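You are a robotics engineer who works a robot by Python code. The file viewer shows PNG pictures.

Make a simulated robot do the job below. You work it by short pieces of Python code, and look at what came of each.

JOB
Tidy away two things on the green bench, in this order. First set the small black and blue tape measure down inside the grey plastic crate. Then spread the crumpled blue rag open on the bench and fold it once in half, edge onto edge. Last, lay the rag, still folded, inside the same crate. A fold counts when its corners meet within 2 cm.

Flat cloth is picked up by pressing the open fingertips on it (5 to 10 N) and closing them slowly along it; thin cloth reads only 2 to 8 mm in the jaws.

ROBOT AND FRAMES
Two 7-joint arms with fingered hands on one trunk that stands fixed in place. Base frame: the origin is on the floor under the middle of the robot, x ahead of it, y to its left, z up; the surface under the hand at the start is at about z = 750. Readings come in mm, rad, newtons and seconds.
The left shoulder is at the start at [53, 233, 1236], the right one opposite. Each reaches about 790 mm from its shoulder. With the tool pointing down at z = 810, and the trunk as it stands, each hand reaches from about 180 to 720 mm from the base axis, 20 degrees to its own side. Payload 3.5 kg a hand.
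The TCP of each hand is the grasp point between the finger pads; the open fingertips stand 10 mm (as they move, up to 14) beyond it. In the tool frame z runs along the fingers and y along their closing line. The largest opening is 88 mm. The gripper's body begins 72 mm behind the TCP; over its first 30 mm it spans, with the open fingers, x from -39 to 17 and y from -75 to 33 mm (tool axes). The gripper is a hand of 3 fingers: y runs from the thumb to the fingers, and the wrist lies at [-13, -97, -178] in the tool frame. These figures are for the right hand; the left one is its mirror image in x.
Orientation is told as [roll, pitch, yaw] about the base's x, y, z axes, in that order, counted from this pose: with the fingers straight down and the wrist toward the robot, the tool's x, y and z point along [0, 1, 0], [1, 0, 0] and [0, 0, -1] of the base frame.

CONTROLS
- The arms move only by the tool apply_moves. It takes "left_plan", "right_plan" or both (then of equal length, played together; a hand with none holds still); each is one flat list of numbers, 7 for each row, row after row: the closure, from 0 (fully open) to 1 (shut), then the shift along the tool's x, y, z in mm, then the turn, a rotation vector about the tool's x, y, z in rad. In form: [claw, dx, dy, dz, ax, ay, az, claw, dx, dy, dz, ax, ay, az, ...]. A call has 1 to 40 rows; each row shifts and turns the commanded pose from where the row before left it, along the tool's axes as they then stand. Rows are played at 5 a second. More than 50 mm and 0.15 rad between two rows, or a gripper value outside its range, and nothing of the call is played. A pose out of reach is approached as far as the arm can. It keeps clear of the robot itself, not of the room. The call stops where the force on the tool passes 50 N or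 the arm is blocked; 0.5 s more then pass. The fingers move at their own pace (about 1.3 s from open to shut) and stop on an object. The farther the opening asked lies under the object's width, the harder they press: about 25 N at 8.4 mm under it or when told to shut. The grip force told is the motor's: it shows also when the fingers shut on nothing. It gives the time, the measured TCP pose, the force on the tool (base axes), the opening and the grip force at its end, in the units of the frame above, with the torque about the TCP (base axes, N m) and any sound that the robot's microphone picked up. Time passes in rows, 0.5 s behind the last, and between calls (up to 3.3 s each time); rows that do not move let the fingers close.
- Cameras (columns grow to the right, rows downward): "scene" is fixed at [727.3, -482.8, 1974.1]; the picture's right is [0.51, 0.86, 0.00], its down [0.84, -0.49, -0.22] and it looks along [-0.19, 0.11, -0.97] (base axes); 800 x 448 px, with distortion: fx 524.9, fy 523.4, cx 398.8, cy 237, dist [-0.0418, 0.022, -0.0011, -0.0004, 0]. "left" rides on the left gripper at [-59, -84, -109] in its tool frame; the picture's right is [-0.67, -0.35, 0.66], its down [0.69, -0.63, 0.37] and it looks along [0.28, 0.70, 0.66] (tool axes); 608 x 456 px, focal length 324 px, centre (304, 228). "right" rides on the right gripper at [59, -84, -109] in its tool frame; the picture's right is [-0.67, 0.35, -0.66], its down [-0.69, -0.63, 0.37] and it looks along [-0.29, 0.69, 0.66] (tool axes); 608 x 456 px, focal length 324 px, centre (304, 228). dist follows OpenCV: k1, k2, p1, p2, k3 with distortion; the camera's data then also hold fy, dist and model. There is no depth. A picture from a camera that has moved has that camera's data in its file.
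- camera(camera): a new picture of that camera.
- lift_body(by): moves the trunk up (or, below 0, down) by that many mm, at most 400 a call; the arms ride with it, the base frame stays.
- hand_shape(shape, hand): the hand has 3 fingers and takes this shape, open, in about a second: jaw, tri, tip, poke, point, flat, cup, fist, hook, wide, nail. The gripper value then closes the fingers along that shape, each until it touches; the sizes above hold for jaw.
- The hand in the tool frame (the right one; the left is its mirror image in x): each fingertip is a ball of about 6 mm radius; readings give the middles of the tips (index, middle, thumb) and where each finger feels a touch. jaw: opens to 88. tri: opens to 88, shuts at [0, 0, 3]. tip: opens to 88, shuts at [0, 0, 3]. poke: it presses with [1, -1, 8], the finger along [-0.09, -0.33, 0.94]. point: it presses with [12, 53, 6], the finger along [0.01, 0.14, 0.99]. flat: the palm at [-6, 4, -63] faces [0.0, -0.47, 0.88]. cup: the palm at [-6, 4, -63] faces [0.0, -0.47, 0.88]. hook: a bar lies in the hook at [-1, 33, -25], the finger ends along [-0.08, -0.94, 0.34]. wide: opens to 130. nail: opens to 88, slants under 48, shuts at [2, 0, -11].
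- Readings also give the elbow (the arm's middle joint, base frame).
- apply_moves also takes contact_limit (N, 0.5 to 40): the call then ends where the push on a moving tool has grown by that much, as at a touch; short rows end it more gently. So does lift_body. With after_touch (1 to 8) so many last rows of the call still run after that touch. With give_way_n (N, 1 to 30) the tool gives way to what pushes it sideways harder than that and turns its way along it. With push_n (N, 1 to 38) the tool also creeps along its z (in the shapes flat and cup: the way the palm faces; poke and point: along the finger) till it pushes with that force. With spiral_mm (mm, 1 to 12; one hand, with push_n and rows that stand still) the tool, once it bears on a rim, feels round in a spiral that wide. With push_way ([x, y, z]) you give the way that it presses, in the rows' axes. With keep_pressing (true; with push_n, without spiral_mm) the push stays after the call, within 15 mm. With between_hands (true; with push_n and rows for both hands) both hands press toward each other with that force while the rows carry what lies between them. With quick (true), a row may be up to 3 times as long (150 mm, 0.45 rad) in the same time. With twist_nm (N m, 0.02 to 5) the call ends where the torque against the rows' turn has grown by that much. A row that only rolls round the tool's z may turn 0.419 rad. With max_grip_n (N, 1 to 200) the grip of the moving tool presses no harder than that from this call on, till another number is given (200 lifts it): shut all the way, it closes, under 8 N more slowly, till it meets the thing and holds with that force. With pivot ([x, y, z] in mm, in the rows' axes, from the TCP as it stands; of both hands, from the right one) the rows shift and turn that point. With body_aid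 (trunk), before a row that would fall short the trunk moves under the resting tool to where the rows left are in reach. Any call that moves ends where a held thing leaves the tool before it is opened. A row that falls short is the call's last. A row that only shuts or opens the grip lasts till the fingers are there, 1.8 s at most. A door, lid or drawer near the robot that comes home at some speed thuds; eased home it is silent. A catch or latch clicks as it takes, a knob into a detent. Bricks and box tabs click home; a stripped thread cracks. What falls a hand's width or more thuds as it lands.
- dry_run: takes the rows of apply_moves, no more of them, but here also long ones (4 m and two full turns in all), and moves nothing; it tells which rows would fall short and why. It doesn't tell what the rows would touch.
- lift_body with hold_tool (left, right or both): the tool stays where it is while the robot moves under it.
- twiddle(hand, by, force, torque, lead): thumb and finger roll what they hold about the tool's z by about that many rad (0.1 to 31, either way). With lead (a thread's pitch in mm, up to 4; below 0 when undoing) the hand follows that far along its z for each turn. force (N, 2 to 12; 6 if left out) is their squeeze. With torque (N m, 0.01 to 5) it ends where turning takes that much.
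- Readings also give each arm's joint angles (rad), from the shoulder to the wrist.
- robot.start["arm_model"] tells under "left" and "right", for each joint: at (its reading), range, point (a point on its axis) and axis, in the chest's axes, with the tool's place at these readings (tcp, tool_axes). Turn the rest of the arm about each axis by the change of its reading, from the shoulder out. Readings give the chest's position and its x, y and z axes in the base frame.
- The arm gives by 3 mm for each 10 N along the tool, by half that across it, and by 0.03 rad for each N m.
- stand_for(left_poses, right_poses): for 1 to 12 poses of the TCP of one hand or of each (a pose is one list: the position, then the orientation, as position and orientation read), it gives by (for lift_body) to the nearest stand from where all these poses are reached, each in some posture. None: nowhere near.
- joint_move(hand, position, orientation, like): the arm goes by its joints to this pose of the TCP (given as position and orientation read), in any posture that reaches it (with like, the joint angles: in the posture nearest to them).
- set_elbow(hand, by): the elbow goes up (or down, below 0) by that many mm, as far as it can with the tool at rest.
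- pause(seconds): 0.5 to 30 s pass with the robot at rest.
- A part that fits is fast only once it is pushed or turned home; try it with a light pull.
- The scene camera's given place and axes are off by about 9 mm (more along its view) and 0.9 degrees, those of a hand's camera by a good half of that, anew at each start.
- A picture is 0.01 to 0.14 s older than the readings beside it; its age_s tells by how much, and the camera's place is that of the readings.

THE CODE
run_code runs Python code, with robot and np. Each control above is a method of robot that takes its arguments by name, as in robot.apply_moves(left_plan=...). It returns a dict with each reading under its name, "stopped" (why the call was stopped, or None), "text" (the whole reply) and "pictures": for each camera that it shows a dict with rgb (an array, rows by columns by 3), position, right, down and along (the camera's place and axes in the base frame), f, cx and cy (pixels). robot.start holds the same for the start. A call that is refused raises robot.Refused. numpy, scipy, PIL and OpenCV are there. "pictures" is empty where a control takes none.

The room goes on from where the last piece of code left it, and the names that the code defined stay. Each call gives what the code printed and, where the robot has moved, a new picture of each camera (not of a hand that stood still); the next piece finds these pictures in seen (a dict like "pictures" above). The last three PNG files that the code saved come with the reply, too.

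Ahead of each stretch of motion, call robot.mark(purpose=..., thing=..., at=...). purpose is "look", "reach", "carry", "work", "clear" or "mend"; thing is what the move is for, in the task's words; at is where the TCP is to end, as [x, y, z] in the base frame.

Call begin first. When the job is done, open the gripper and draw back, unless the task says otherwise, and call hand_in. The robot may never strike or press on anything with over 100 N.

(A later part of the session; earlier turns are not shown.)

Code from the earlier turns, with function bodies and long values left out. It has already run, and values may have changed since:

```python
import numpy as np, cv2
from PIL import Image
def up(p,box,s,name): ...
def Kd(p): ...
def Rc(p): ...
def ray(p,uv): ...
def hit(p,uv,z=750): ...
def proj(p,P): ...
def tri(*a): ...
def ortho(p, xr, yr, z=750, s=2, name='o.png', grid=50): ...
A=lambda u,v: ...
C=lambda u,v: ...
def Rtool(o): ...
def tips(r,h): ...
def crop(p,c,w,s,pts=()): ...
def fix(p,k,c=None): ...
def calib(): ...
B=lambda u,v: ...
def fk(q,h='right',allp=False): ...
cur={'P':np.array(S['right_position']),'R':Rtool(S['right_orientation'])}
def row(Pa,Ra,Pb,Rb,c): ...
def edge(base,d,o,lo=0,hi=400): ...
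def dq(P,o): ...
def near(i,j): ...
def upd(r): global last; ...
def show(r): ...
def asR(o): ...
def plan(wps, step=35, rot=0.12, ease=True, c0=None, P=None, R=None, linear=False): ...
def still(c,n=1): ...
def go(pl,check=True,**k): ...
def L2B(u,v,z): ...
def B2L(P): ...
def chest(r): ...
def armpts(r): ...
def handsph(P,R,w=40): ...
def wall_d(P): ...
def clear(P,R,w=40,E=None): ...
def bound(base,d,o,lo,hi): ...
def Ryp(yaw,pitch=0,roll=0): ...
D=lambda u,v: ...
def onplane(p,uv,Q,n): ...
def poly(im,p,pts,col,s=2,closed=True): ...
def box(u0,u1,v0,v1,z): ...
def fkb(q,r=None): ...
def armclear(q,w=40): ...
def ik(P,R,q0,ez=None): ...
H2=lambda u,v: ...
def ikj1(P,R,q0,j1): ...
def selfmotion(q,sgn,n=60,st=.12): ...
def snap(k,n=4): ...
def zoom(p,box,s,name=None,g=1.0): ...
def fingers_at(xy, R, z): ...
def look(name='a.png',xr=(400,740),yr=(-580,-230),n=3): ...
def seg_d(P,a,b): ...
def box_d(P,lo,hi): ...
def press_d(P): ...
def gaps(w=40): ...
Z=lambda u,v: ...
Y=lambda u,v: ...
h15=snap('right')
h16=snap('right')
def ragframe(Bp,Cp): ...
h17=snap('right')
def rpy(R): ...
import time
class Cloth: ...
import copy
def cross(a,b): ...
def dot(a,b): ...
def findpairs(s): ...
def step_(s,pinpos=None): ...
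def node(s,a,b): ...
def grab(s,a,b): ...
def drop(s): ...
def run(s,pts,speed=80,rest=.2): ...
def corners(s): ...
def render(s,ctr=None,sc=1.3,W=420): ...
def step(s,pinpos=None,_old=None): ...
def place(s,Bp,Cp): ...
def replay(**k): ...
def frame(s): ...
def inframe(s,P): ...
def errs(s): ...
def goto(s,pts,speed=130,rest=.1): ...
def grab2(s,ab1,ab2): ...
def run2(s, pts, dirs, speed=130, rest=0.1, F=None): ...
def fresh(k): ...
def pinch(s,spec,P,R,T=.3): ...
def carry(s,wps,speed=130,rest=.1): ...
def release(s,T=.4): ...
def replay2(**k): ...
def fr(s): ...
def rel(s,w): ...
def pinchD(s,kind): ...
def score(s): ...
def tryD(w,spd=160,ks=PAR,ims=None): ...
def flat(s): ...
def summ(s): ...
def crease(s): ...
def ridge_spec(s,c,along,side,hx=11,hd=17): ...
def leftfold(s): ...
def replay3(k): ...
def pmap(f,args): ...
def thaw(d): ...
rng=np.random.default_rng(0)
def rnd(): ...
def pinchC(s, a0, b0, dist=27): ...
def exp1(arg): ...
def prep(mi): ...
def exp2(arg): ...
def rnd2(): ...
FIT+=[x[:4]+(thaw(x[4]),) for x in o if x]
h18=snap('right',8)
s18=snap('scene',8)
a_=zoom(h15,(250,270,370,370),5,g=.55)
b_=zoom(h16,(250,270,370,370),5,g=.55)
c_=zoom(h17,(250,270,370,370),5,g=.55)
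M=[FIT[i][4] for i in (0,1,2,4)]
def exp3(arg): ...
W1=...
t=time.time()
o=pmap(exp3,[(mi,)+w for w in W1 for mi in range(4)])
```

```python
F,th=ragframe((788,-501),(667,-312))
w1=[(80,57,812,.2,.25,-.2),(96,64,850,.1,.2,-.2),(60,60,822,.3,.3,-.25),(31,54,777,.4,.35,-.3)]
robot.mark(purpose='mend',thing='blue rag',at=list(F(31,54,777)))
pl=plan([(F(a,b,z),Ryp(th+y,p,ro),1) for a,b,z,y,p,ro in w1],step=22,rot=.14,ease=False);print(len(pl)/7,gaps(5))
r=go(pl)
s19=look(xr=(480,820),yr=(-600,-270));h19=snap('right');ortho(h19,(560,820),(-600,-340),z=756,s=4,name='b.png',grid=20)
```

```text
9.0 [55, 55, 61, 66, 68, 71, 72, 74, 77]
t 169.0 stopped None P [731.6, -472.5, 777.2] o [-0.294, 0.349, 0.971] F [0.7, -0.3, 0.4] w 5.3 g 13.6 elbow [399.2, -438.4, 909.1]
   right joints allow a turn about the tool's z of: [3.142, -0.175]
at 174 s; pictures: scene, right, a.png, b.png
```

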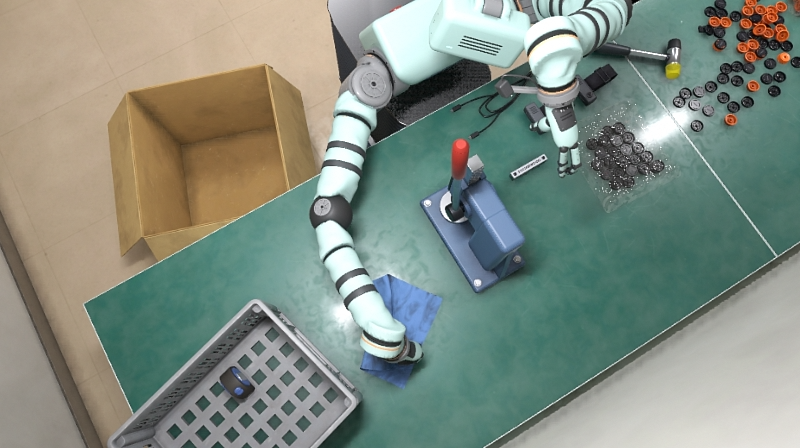

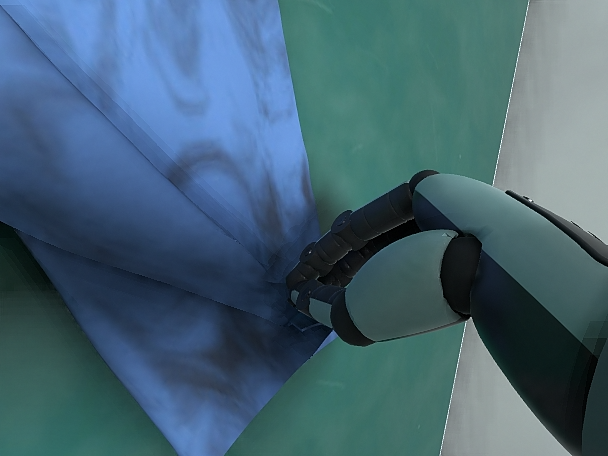

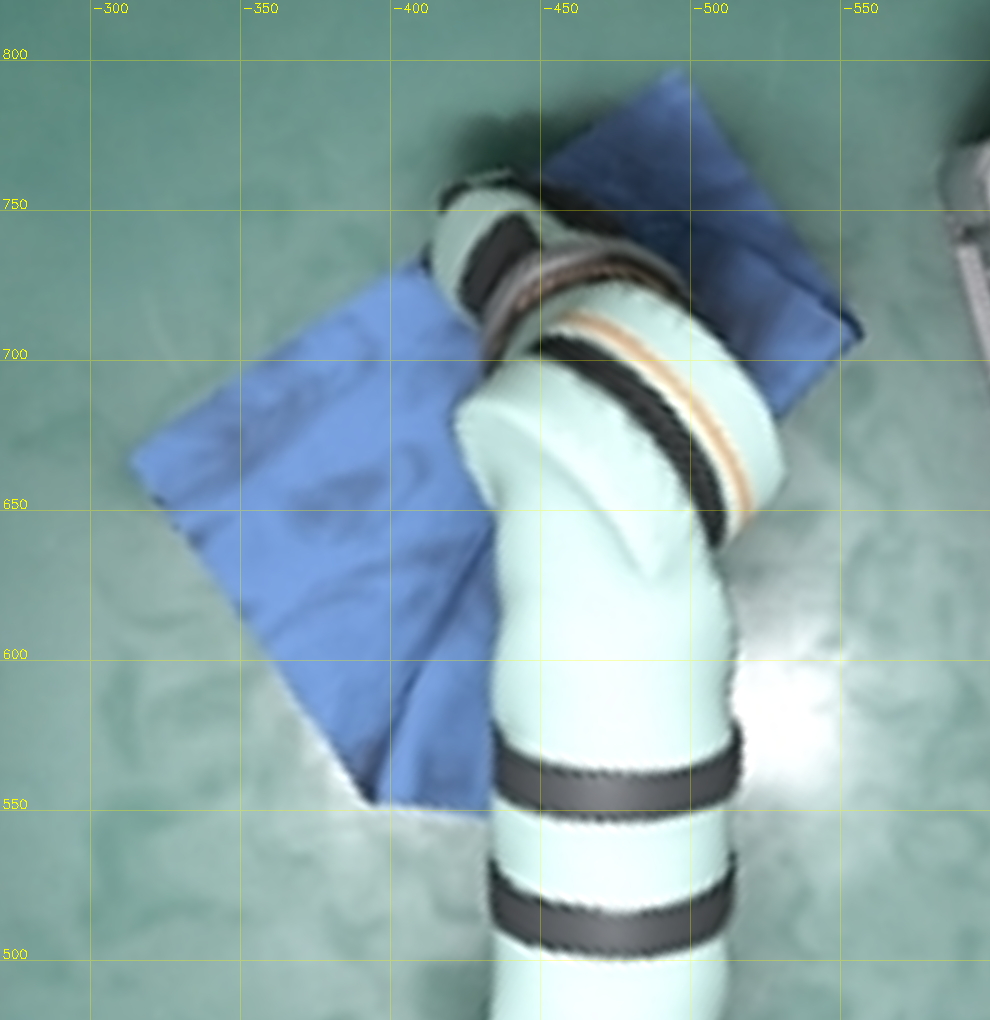

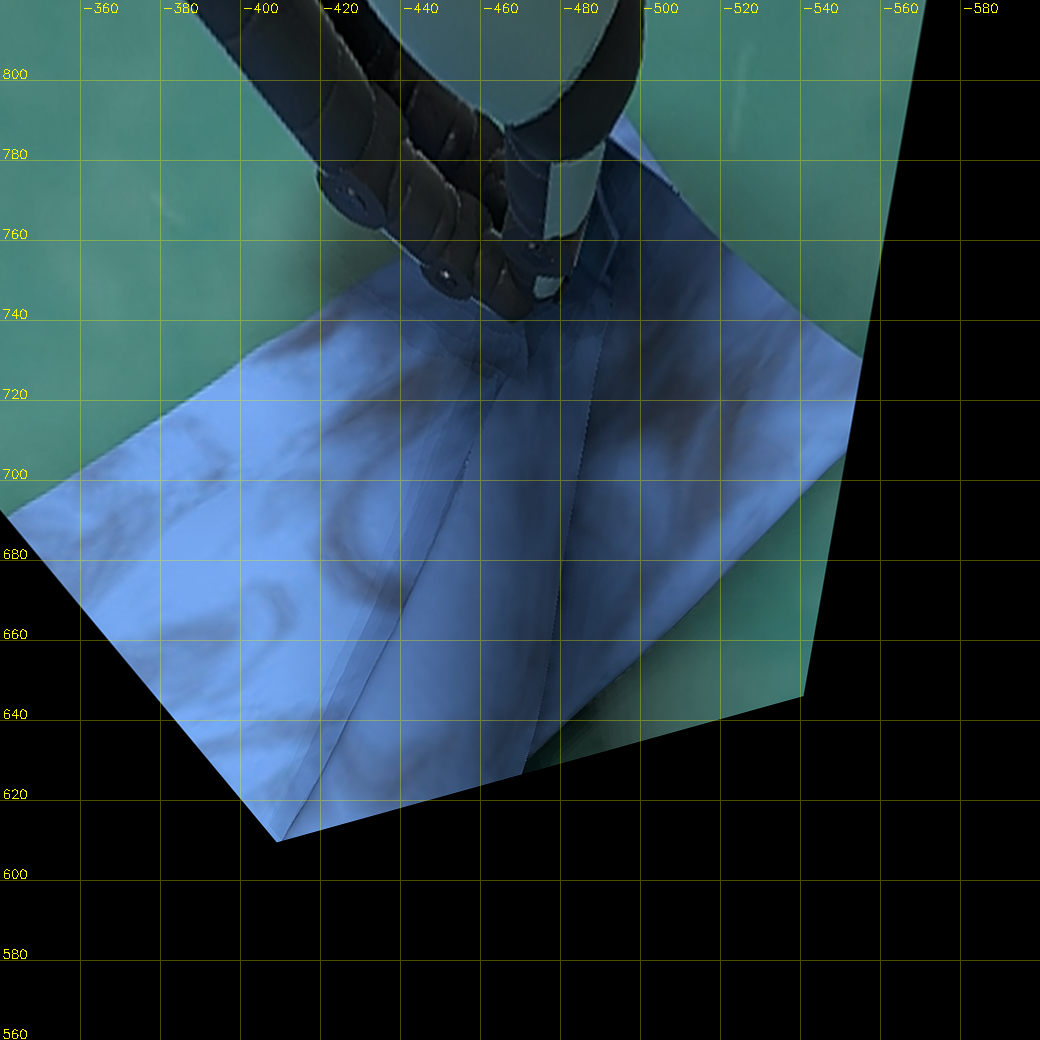

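```python
r=go(still(.9)+still(.8)+still(.7)+still(.68))
robot.mark(purpose='reach',thing='blue rag',at=[568,-432,761])
pl=plan([(cur['P']+[2,6,30],Ryp(.95,.3,-.27),.68),([660,-450,835],Ryp(.85,.15,-.12),.68),([570,-432,812],Ryp(.68,0),.68)],step=28);print(gaps(30))
r=go(pl)
s20=look(xr=(480,820),yr=(-600,-270),n=6);h20=snap('right');ortho(h20,(480,760),(-560,-300),z=752,s=4,name='b.png',grid=20)
```

```text
t 180.5 stopped None P [732.7, -471.9, 776.5] o [-0.298, 0.348, 0.969] F [-0.3, 0.3, 0.0] w 27.1 g 0.0 elbow [399.2, -438.4, 909.1]
   right joints allow a turn about the tool's z of: [3.142, -0.175]
[77, 77, 82, 90, 96, 102, 107, 111, 111]
t 182.7 stopped None P [570.1, -431.9, 813.9] o [0.001, 0.008, 0.68] F [0.1, 0.7, 0.3] w 27.2 g 0.0 elbow [209.3, -514.7, 995.9]
   right joints allow a turn about the tool's z of: [2.618, -0.698]
at 183 s; pictures: scene, right, a.png, b.png
```

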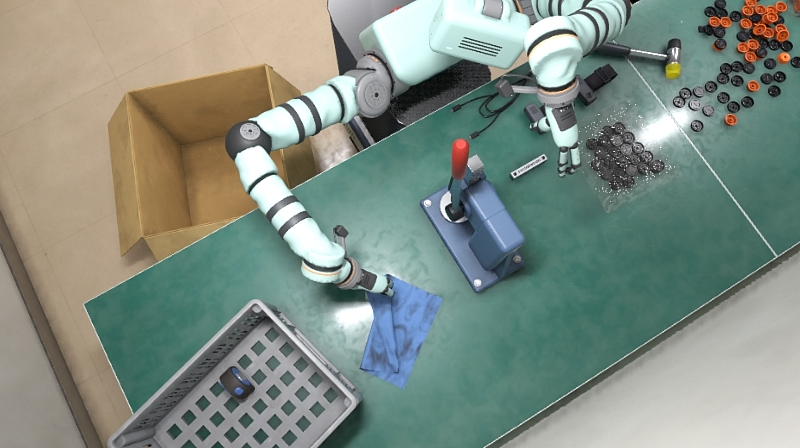

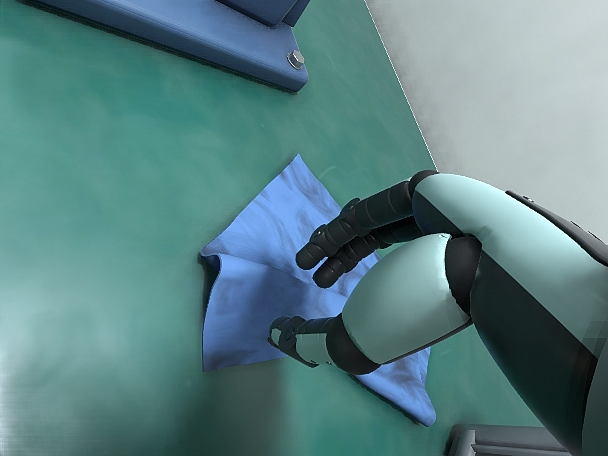

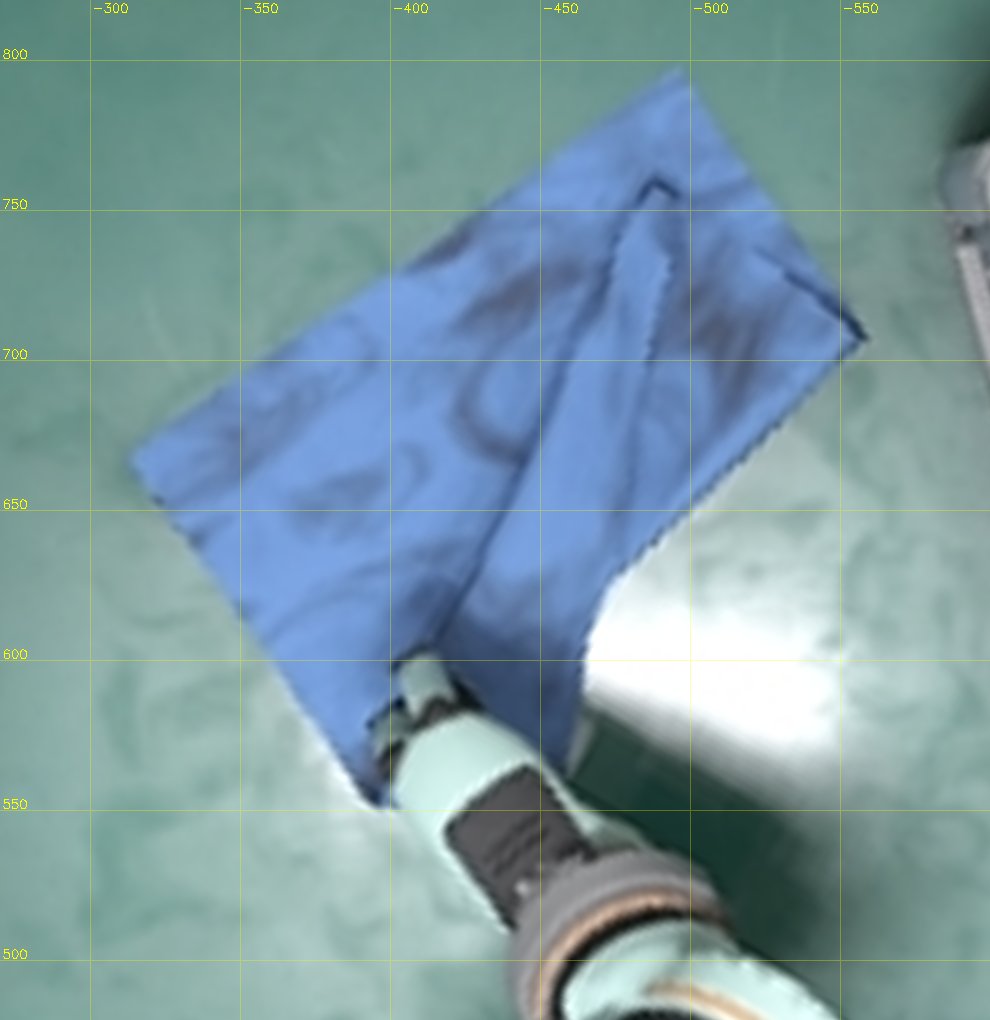

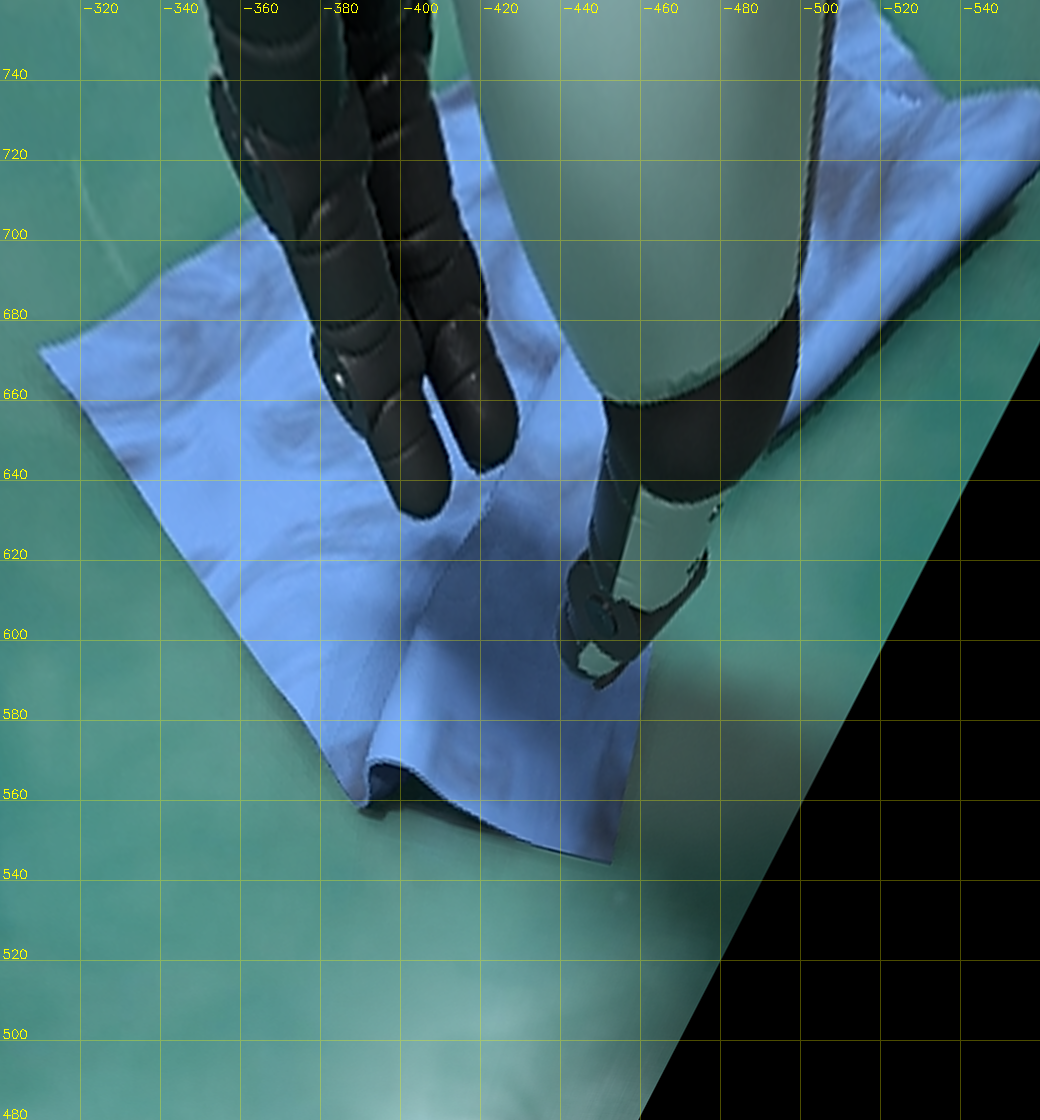

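```python
F,th=ragframe((797,-496),(666,-313))
def fold(q,p0,p1,side_pt,r,zb,mask=None):
    # q: (a,b,z); turn over what lies on side_pt's side of the line, round a roll of radius r
    t=np.array(p1,float)-p0;t/=np.linalg.norm(t);n=np.array([-t[1],t[0]]);n*=np.sign((np.array(side_pt)-p0)@n)
    d=(q[:,:2]-p0)@n+r;k=d>0
    if mask is not None: k&=mask
    ph=np.minimum(d/r,np.pi);nd=r*np.sin(ph)-np.maximum(d-np.pi*r,0);o=q.copy()
    o[k,:2]+=(nd-d)[k,None]*n;o[k,2]=(q[:,2]*np.cos(ph/2)**2+(zb+2*r)*np.sin(ph/2)**2)[k];return o,d>np.pi*r*.5
def build(k):
    s=Cloth(dt=.001,**k);q=np.c_[s.uv,np.zeros(len(s.uv))]
    q,m=fold(q,(108,0),(136,224),(224,100),4,0)
    q,_=fold(q,(25,27),(134,217),(0,224),4.5,8,m)
    s.x=np.array([F(*p) for p in q])
    for i in range(350): step(s);s.v*=.985
    return (summ(s),crease(s),render(s,(680,-430),1.1,320),s)
KS=[dict(N=19,Lg=11,mu=.3,mc=.7,shear=.03),dict(N=20,Lg=12.5,mu=.3,mc=.9,shear=.1),dict(N=21,Lg=14,mu=.27,mc=.6,shear=.02),dict(N=18,Lg=10,mu=.33,mc=.9,shear=.08)]
o=pmap(build,KS);MS=[thaw(x[3]) for x in o]
for x in o: print(x[:2])
print('seen A (53,39) D (179,-42)')
Image.fromarray(np.hstack([x[2] for x in o])).save('a.png')
def prep2(mi):
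    s=copy.deepcopy(MS[mi]);hd=pinchC(s,224,224,23);return (inframe(s,s.P).round().tolist(),round(hd,2),s)
o=pmap(prep2,list(range(4)));MD=[thaw(x[2]) for x in o];print([x[:2] for x in o])
def exp4(arg):
    mi,w,spd=arg;s=copy.deepcopy(MD[mi]);carry(s,rel(s,w),spd,.08);release(s,.3)
    return (summ(s),crease(s),render(s,None,.85,260))
def trial(W2,name='b.png'):
    t=time.time();o=pmap(exp4,[(mi,w,spd) for w,spd in W2 for mi in range(4)]);print(time.time()-t)
    for i in range(len(W2)): print(i,[x[0] for x in o[4*i:4*i+4]])
    Image.fromarray(np.vstack([np.hstack([x[2] for x in o[4*i:4*i+4]]) for i in range(len(W2))])).save(name)
trial([([(132,160,790,0,.3),(72,135,818,.1,.6),(20,155,805,.4,.7),(26,200,778,.6,.7)],170),
       ([(130,150,790,-.1,.3),(70,115,815,-.1,.6),(10,135,800,.3,.7),(24,200,778,.6,.7)],170),
       ([(135,170,800,0,.3),(85,165,838,.1,.5),(35,175,815,.4,.7),(22,200,778,.6,.7)],170),
       ([(130,165,780,0,.4),(70,150,792,.1,.7),(15,165,790,.4,.7),(24,200,778,.6,.7)],170)])
```

```text
(([34, 12], [191, -57], 50), [109, 112, 122])
(([37, 8], [190, -57], 50), [106, 114, 118])
(([35, 9], [194, -61], 50), [109, 112, 123])
(([33, 14], [189, -57], 50), [105, 115, 118])
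seen A (53,39) D (179,-42)
[([168.0, 167.0, 761.0], np.float64(0.0)), ([167.0, 167.0, 761.0], np.float64(-0.03)), ([171.0, 164.0, 761.0], np.float64(0.01)), ([166.0, 166.0, 761.0], np.float64(-0.01))]
48.84035634994507
0 [([21, 12], [31, -53], 15), ([49, 13], [12, 1], 12), ([6, 6], [8, 6], 7), ([43, 10], [-18, -3], 17)]
1 [([20, 10], [-2, 6], 5), ([1, 16], [-11, -5], 8), ([61, 14], [0, -4], 12), ([13, -2], [-14, -2], 14)]
2 [([0, 13], [-7, 4], 6), ([71, 15], [-6, -16], 16), ([1, 7], [1, 6], 4), ([31, 11], [-20, 2], 19)]
3 [([23, 10], [0, 5], 4), ([2, 18], [-15, -5], 18), ([0, 6], [1, 5], 3), ([40, 7], [64, -23], 20)]
at 183 s; pictures: a.png, b.png
```

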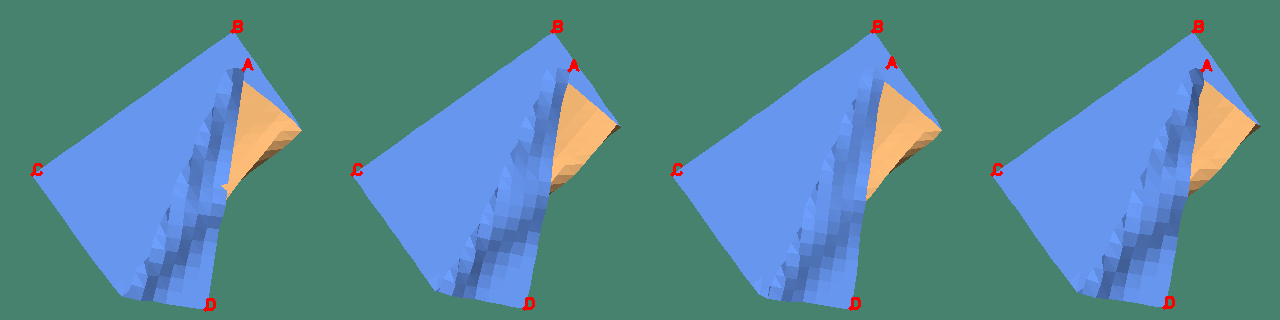

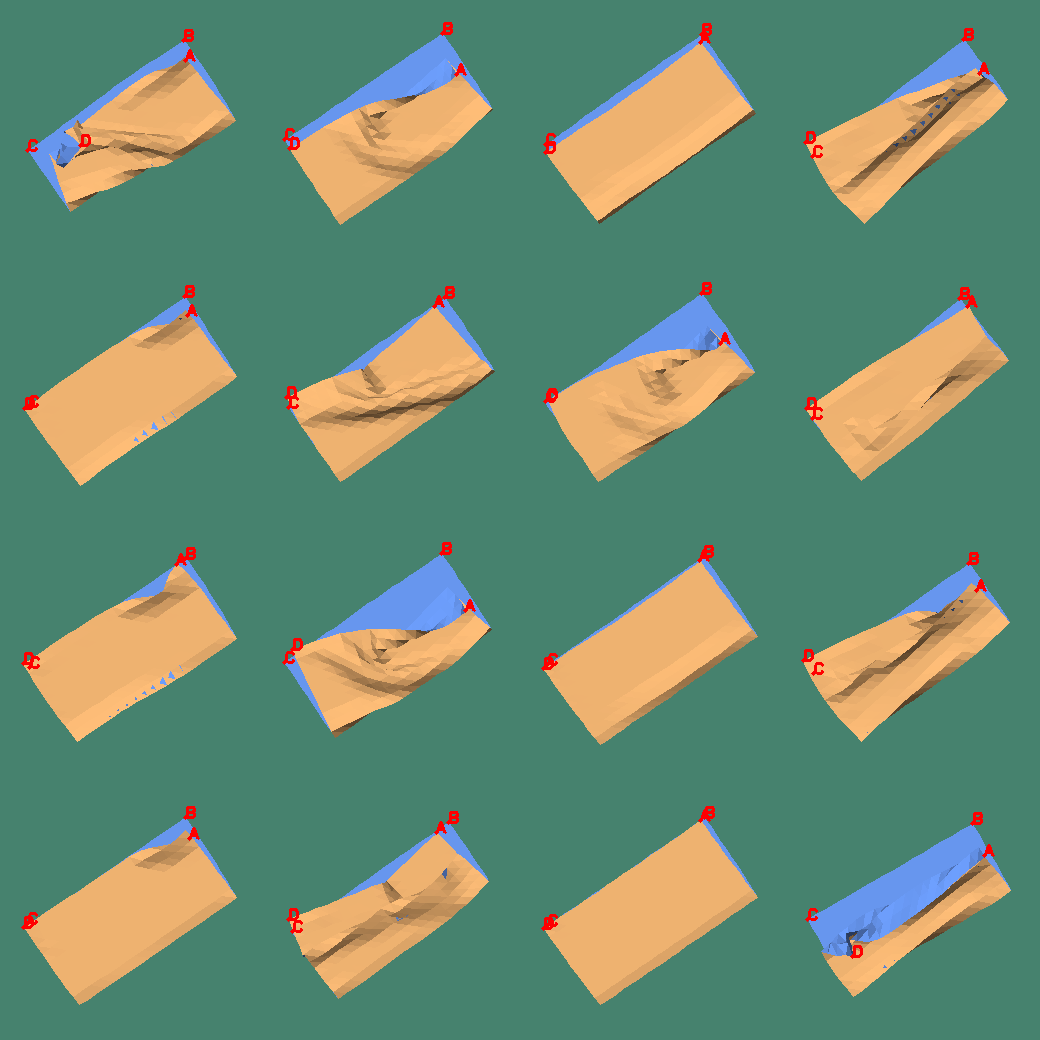

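```python
PATHS=[]
def rpath():
    u=rng.uniform
    b2=u(140,205);h2=u(795,850);a2=u(55,105);a3=u(-10,45);pe=u(.5,.95)
    return ([((165+a2)/2+8,(167+b2)/2+u(-8,8),761+(h2-761)*.62,u(-.1,.3),u(.1,.4)),(a2,b2,h2,u(-.1,.5),pe*.8),(a3,u(160,200),u(790,830),u(.2,.7),pe),(u(18,28),202,778,.6,min(pe,.75))],float(rng.choice([120,180,260])))
def cost(x): (A_,D_,fl)=x[0];return min(np.hypot(*A_),50)+min(np.hypot(*D_),50)*.6+min(fl,25)
def batch(ws):
    o=pmap(exp4,[(mi,w,spd) for w,spd in ws for mi in range(4)])
    for i,w in enumerate(ws): PATHS.append((np.mean([cost(x) for x in o[4*i:4*i+4]]),w,[x[0] for x in o[4*i:4*i+4]]))
t=time.time();batch([rpath() for i in range(14)]);print(time.time()-t)
for c,w,o in sorted(PATHS,key=lambda p:p[0]): print(round(c),np.round(w[0],1).tolist(),w[1],o)
```

```text
189.96227598190308
28 [[133.1, 159.8, 801.8, 0.2, 0.2], [85.1, 152.7, 826.8, 0.1, 0.4], [42.9, 162.5, 819.0, 0.2, 0.5], [22.0, 202.0, 778.0, 0.6, 0.5]] 260.0 [([-1, 12], [-12, 4], 8), ([2, 11], [0, -9], 6), ([0, 8], [2, 7], 4), ([27, 8], [-10, 3], 9)]
36 [[137.7, 161.1, 806.2, -0.0, 0.2], [94.5, 145.6, 834.0, 0.2, 0.5], [34.0, 181.7, 794.5, 0.4, 0.6], [18.0, 202.0, 778.0, 0.6, 0.6]] 260.0 [([24, 15], [1, 9], 6), ([5, 8], [-6, -1], 7), ([0, 7], [1, 7], 4), ([56, 12], [-12, -2], 11)]
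39 [[129.0, 169.8, 807.8, 0.0, 0.2], [77.0, 165.5, 836.4, 0.4, 0.4], [22.4, 182.6, 809.4, 0.6, 0.6], [18.9, 202.0, 778.0, 0.6, 0.6]] 120.0 [([0, 6], [-24, -4], 11), ([69, 16], [-12, -6], 13), ([0, 8], [1, 7], 4), ([22, 10], [-9, 3], 9)]
43 [[140.8, 175.9, 798.2, -0.1, 0.1], [100.6, 196.8, 821.0, 0.4, 0.7], [32.1, 185.4, 809.9, 0.3, 0.9], [24.7, 202.0, 778.0, 0.6, 0.8]] 180.0 [([0, 15], [1, 7], 5), ([23, 21], [-11, -4], 12), ([3, 11], [9, 10], 8), ([52, 17], [-7, -2], 15)]
44 [[133.7, 167.8, 810.0, 0.1, 0.4], [86.3, 166.8, 840.0, -0.0, 0.5], [42.7, 176.3, 826.4, 0.2, 0.7], [26.2, 202.0, 778.0, 0.6, 0.7]] 260.0 [([0, 8], [5, 8], 7), ([47, 18], [8, -5], 12), ([0, 10], [2, 9], 6), ([20, 21], [-12, -27], 21)]
45 [[130.7, 177.9, 797.8, -0.0, 0.3], [80.4, 186.2, 820.3, 0.2, 0.4], [33.4, 199.5, 797.3, 0.7, 0.5], [26.0, 202.0, 778.0, 0.6, 0.5]] 120.0 [([74, 19], [0, -1], 15), ([1, 19], [12, 0], 11), ([0, 8], [1, 8], 5), ([34, 10], [18, 6], 12)]
46 [[125.3, 175.1, 806.0, 0.1, 0.1], [69.7, 196.1, 833.6, 0.2, 0.6], [32.2, 177.1, 806.9, 0.5, 0.8], [19.2, 202.0, 778.0, 0.6, 0.8]] 180.0 [([44, 16], [0, 5], 8), ([26, 14], [8, -7], 12), ([0, 5], [0, 5], 3), ([51, 12], [-7, -4], 13)]
50 [[137.4, 175.2, 815.4, 0.3, 0.3], [93.8, 171.8, 848.7, 0.1, 0.5], [7.0, 199.8, 802.6, 0.3, 0.6], [26.8, 202.0, 778.0, 0.6, 0.6]] 120.0 [([0, 17], [27, 15], 10), ([-4, 22], [12, -5], 12), ([-2, 15], [2, 15], 9), ([56, 14], [-10, -19], 18)]
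56 [[131.2, 180.0, 788.7, 0.1, 0.1], [81.3, 177.6, 805.7, 0.4, 0.4], [18.8, 199.1, 813.6, 0.4, 0.5], [19.9, 202.0, 778.0, 0.6, 0.5]] 180.0 [([66, 17], [-23, -12], 16), ([-8, 18], [13, 3], 9), ([-2, 14], [2, 13], 8), ([30, 8], [52, -55], 15)]
56 [[121.5, 185.4, 811.1, 0.2, 0.2], [61.9, 188.4, 841.9, 0.5, 0.7], [28.7, 199.0, 810.1, 0.6, 0.9], [27.1, 202.0, 778.0, 0.6, 0.8]] 120.0 [([25, 14], [12, 10], 9), ([5, 21], [13, -11], 13), ([-1, 21], [19, 20], 12), ([80, 11], [-8, -22], 20)]
58 [[133.1, 162.2, 809.8, 0.2, 0.2], [85.1, 171.3, 839.7, 0.1, 0.7], [26.0, 199.8, 821.2, 0.4, 0.9], [22.2, 202.0, 778.0, 0.6, 0.8]] 120.0 [([49, 15], [50, 4], 17), ([-3, 26], [13, -10], 14), ([-2, 15], [2, 15], 9), ([2, 13], [29, -36], 11)]
60 [[141.1, 171.2, 814.8, -0.0, 0.3], [101.3, 183.4, 847.7, 0.3, 0.7], [31.2, 166.7, 805.8, 0.7, 0.9], [23.6, 202.0, 778.0, 0.6, 0.8]] 260.0 [([49, 20], [-21, -12], 16), ([23, 14], [2, -9], 10), ([48, 19], [0, 2], 10), ([34, 17], [-9, 6], 12)]
68 [[127.1, 176.9, 782.4, 0.2, 0.4], [73.3, 193.9, 795.5, -0.0, 0.6], [-5.7, 194.6, 792.4, 0.4, 0.8], [22.3, 202.0, 778.0, 0.6, 0.8]] 180.0 [([66, 17], [59, -31], 16), ([2, 14], [39, 11], 12), ([-2, 9], [1, 8], 5), ([90, 2], [83, -9], 29)]
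71 [[138.6, 176.5, 805.4, 0.2, 0.3], [96.2, 200.7, 832.6, 0.4, 0.6], [39.3, 181.3, 822.5, 0.7, 0.8], [21.5, 202.0, 778.0, 0.6, 0.8]] 260.0 [([48, 23], [0, -1], 16), ([69, 15], [11, -3], 18), ([52, 21], [0, 0], 11), ([77, 13], [-11, -15], 19)]
at 183 s; pictures: none, as the robot has not moved
```

```python
def rpath():
    u=rng.uniform
    b2=u(120,160);h2=u(812,838);a2=u(70,100);pe=u(.3,.6)
    return ([((165+a2)/2+8,(167+b2)/2+u(-8,4),761+(h2-761)*.62,u(0,.3),u(.1,.25)),(a2,b2,h2,u(-.1,.3),pe*.8),(u(15,50),u(135,175),u(800,825),u(.1,.5),pe),(u(18,28),u(195,203),778,u(.4,.7),pe)],float(rng.choice([180,230,260])))
t=time.time();batch([rpath() for i in range(18)]);print(time.time()-t)
for c,w,o in sorted(PATHS,key=lambda p:p[0])[:12]: print(round(c),np.round(w[0],1).tolist(),w[1],o)
print([round(p[0]) for p in PATHS[-18:]])
```

```text
287.63225507736206
28 [[133.1, 159.8, 801.8, 0.2, 0.2], [85.1, 152.7, 826.8, 0.1, 0.4], [42.9, 162.5, 819.0, 0.2, 0.5], [22.0, 202.0, 778.0, 0.6, 0.5]] 260.0 [([-1, 12], [-12, 4], 8), ([2, 11], [0, -9], 6), ([0, 8], [2, 7], 4), ([27, 8], [-10, 3], 9)]
28 [[139.4, 147.9, 797.8, 0.1, 0.2], [97.8, 123.3, 820.4, 0.1, 0.4], [39.8, 147.7, 822.2, 0.2, 0.4], [18.1, 200.8, 778.0, 0.6, 0.4]] 180.0 [([0, 1], [-23, -1], 11), ([3, 10], [-11, -2], 6), ([0, 6], [1, 6], 3), ([21, 8], [-18, 3], 16)]
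29 [[136.3, 143.1, 804.1, 0.0, 0.1], [91.5, 120.5, 830.5, 0.1, 0.4], [28.8, 174.7, 823.1, 0.2, 0.5], [23.9, 200.6, 778.0, 0.4, 0.5]] 230.0 [([-1, 7], [4, 7], 8), ([0, 12], [13, 10], 7), ([0, 10], [1, 9], 5), ([10, 6], [-24, 2], 19)]
35 [[128.8, 151.0, 798.4, 0.1, 0.2], [76.7, 128.7, 821.3, 0.1, 0.3], [38.2, 161.4, 802.1, 0.3, 0.4], [25.4, 201.4, 778.0, 0.6, 0.4]] 260.0 [([-1, 10], [1, 10], 6), ([71, 15], [-11, -12], 15), ([0, 8], [2, 7], 5), ([11, 4], [-11, 3], 8)]
36 [[137.7, 161.1, 806.2, -0.0, 0.2], [94.5, 145.6, 834.0, 0.2, 0.5], [34.0, 181.7, 794.5, 0.4, 0.6], [18.0, 202.0, 778.0, 0.6, 0.6]] 260.0 [([24, 15], [1, 9], 6), ([5, 8], [-6, -1], 7), ([0, 7], [1, 7], 4), ([56, 12], [-12, -2], 11)]
37 [[130.8, 156.0, 802.8, 0.2, 0.1], [80.7, 155.5, 828.4, 0.1, 0.4], [33.8, 161.9, 819.0, 0.1, 0.5], [24.2, 198.3, 778.0, 0.6, 0.5]] 260.0 [([1, 23], [-3, 2], 13), ([2, 10], [12, 5], 7), ([2, 7], [5, 6], 5), ([27, 11], [-32, -10], 20)]
38 [[134.4, 143.6, 800.8, 0.1, 0.2], [87.8, 132.6, 825.2, 0.1, 0.4], [46.5, 152.9, 810.2, 0.2, 0.5], [20.3, 200.2, 778.0, 0.5, 0.5]] 180.0 [([21, 8], [-12, 3], 7), ([61, 15], [-11, -13], 15), ([5, 5], [0, 4], 4), ([9, 2], [-12, 1], 8)]
39 [[134.2, 145.3, 798.4, 0.2, 0.2], [87.3, 131.1, 821.4, 0.1, 0.4], [28.6, 160.0, 814.8, 0.2, 0.5], [21.0, 199.4, 778.0, 0.6, 0.5]] 230.0 [([0, 0], [-21, -2], 9), ([49, 12], [-11, -6], 10), ([0, 4], [0, 4], 3), ([26, 8], [-20, 2], 18)]
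39 [[129.0, 169.8, 807.8, 0.0, 0.2], [77.0, 165.5, 836.4, 0.4, 0.4], [22.4, 182.6, 809.4, 0.6, 0.6], [18.9, 202.0, 778.0, 0.6, 0.6]] 120.0 [([0, 6], [-24, -4], 11), ([69, 16], [-12, -6], 13), ([0, 8], [1, 7], 4), ([22, 10], [-9, 3], 9)]
41 [[133.3, 150.7, 804.4, 0.1, 0.2], [85.6, 143.4, 831.1, 0.2, 0.4], [21.8, 173.9, 816.8, 0.3, 0.4], [26.4, 198.9, 778.0, 0.5, 0.4]] 260.0 [([1, 13], [-4, 8], 12), ([49, 15], [-10, -2], 10), ([1, 8], [2, 7], 5), ([8, 10], [-14, -22], 20)]
41 [[130.3, 140.6, 792.7, 0.2, 0.1], [79.7, 123.8, 812.1, 0.1, 0.5], [48.5, 163.7, 824.5, 0.3, 0.6], [27.8, 201.7, 778.0, 0.6, 0.6]] 260.0 [([68, 18], [3, 0], 14), ([2, 11], [17, 10], 9), ([-1, 18], [18, 16], 11), ([1, 9], [0, 9], 8)]
43 [[140.8, 175.9, 798.2, -0.1, 0.1], [100.6, 196.8, 821.0, 0.4, 0.7], [32.1, 185.4, 809.9, 0.3, 0.9], [24.7, 202.0, 778.0, 0.6, 0.8]] 180.0 [([0, 15], [1, 7], 5), ([23, 21], [-11, -4], 12), ([3, 11], [9, 10], 8), ([52, 17], [-7, -2], 15)]
[68, 29, 49, 62, 63, 41, 37, 41, 55, 44, 39, 49, 61, 46, 38, 59, 35, 28]
at 183 s; pictures: none, as the robot has not moved
```

```python
Rp=Ryp(.57,-.01)
robot.mark(purpose='work',thing='blue rag',at=[563.5,-440,761])
r=go(plan([([563.5,-440,770],Rp,.73)],step=18,c0=.68))
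r=go(plan([([563.5,-440,756],Rp,.73)],step=3,ease=False),contact_limit=3)
print(tips(r,'right'))
hA=snap('right',1)
pl=still(.73,2)+sum([still(c) for c in (.78,.83,.88,.93,1,1,1)],[])
r=go(pl,push_n=6,max_grip_n=14)
print(r['right_fingertips'])
h=snap('right',1);Image.fromarray(np.hstack([zoom(x,(130,150,400,430),3,g=.7) for x in (hA,h)])).save('b.png')
s21=look(xr=(480,820),yr=(-600,-270))
```

```text
t 183.8 stopped None P [562.8, -439.1, 768.9] o [0.0, -0.013, 0.568] F [-0.2, 0.8, 0.0] w 23.5 g 0.1 elbow [200.5, -511.2, 1004.6]
   right joints allow a turn about the tool's z of: [2.443, -0.524]
t 185.3 stopped stopped in row 5 (right hand): the force on the tool changed by as much as was asked; the commanded pose now lies on the row's line, as far along as the tool got P [564.0, -439.8, 761.6] o [0.002, -0.013, 0.569] F [0.2, 0.4, 1.3] w 23.4 g 0.1 elbow [204.8, -515.2, 1000.4]
   right joints allow a turn about the tool's z of: [2.443, -0.524]
   stopped in row 5 (right hand): the force on the tool changed by as much as was asked; the commanded pose now lies on the row's line, as far along as the tool got
[[ 576.5 -425.4  757.4]
 [ 583.9 -438.2  759.5]
 [ 548.4 -449.9  757.7]]
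t 188.8 stopped None P [563.7, -439.4, 758.7] o [0.002, -0.018, 0.567] F [0.9, -0.5, 5.8] w 5.5 g 13.5 elbow [203.8, -513.8, 1002.2]
   right joints allow a turn about the tool's z of: [2.443, -0.524]
[[4.8, 4.2, 1.6], [-8.8, 4.0, 0.9], [-1.6, -0.4, -0.9]]
at 189 s; pictures: scene, right, b.png, a.png
```

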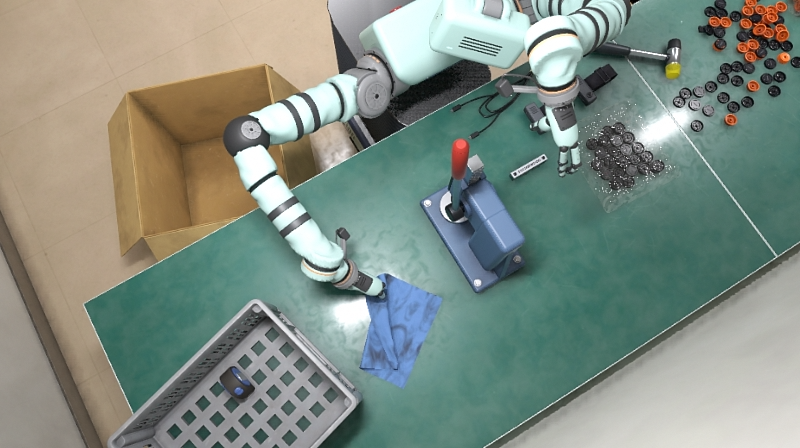

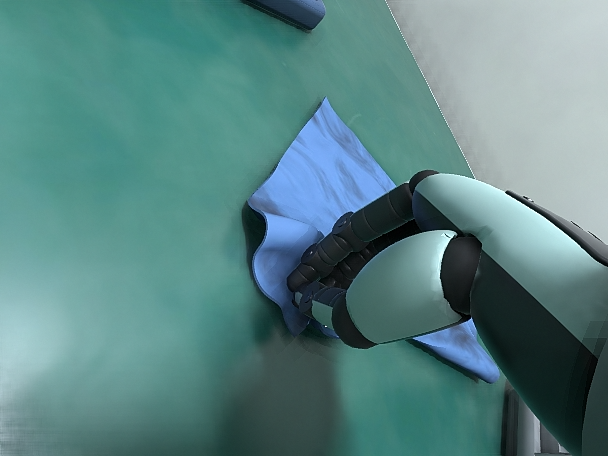

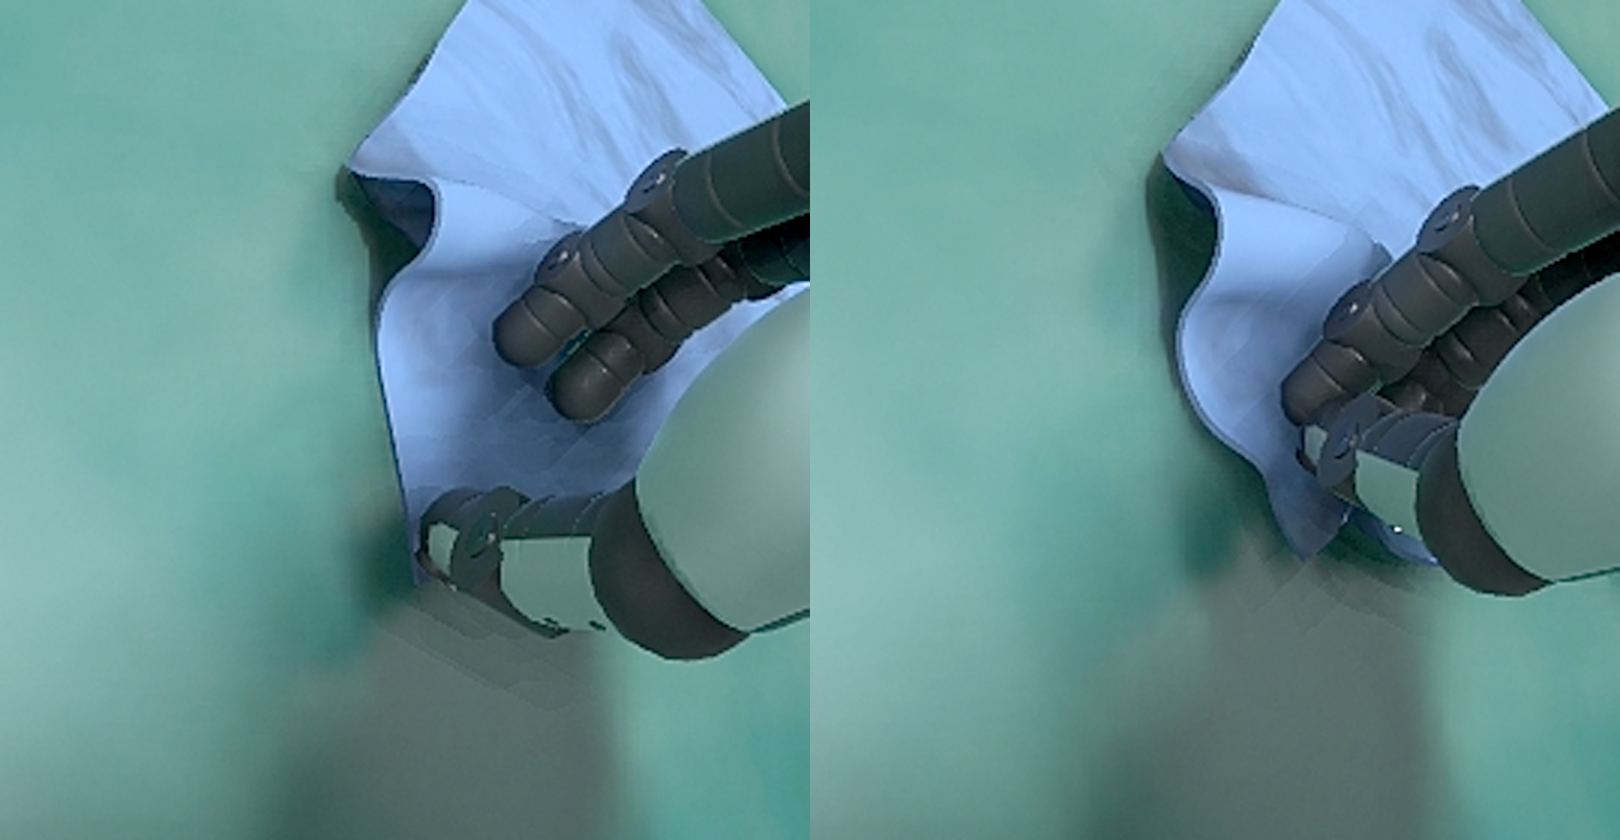

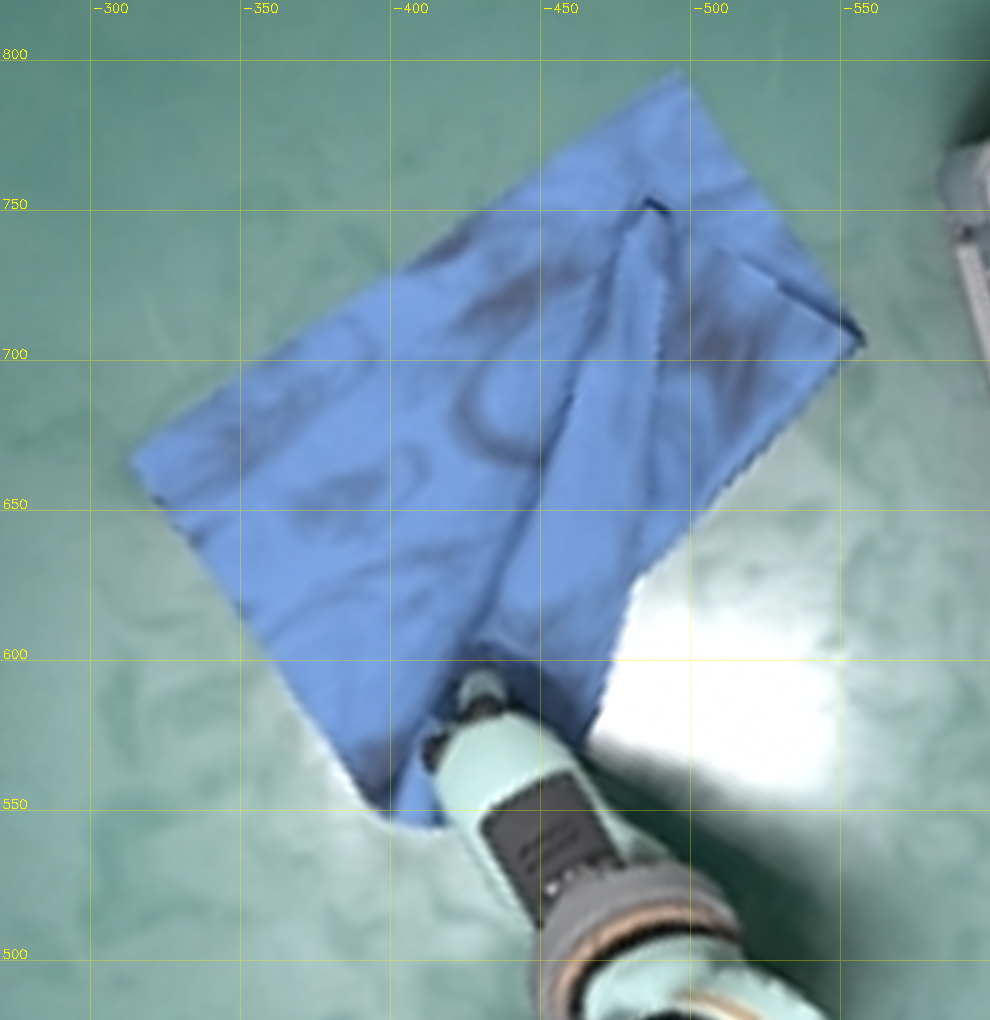

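```python
robot.mark(purpose='work',thing='blue rag',at=list(F(24,201,778)))
r=go(plan([(F(152,176,777),Ryp(th,.03),1)],step=10,ease=False))
print(r['right_fingertips'])
h=snap('right',1);zoom(h,(130,130,430,430),3,'b.png',g=.7)
```

```text
t 189.8 stopped stopped in row 2 (right hand): the held thing left the tool; the commanded pose is now the measured one P [570.1, -442.4, 772.5] o [0.002, 0.028, 0.622] F [0.1, -0.4, -0.9] w 0.0 g 11.8 elbow [216.5, -518.0, 996.2]
   right joints allow a turn about the tool's z of: [1.92, -0.873]
   stopped in row 2 (right hand): the held thing left the tool; the commanded pose is now the measured one
[[4.8, 4.4, 4.3], [-9.1, 3.4, 3.8], [-0.5, -4.1, 2.7]]
at 190 s; pictures: scene, right, b.png
```

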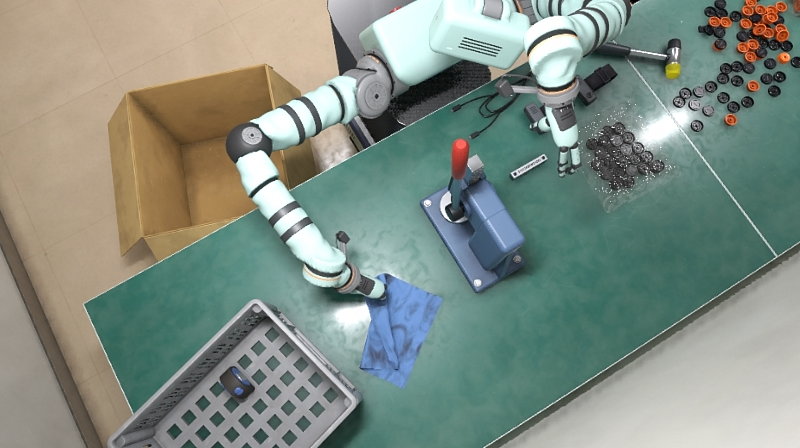

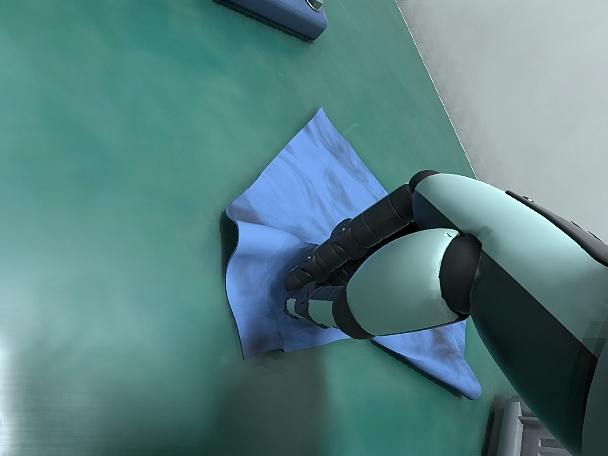

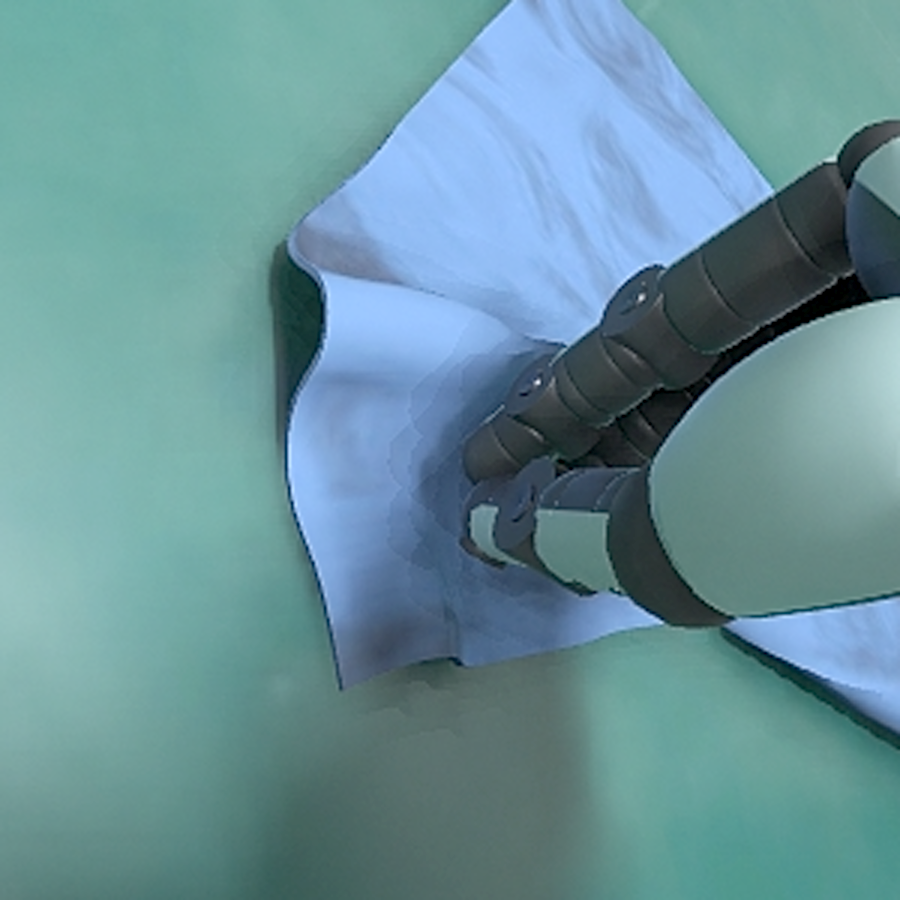

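```python
s22=look(xr=(480,820),yr=(-600,-270),n=6);h22=snap('right');ortho(h22,(500,680),(-520,-340),z=752,s=6,name='b.png',grid=20)
```

```text
at 190 s; pictures: a.png, b.png
```

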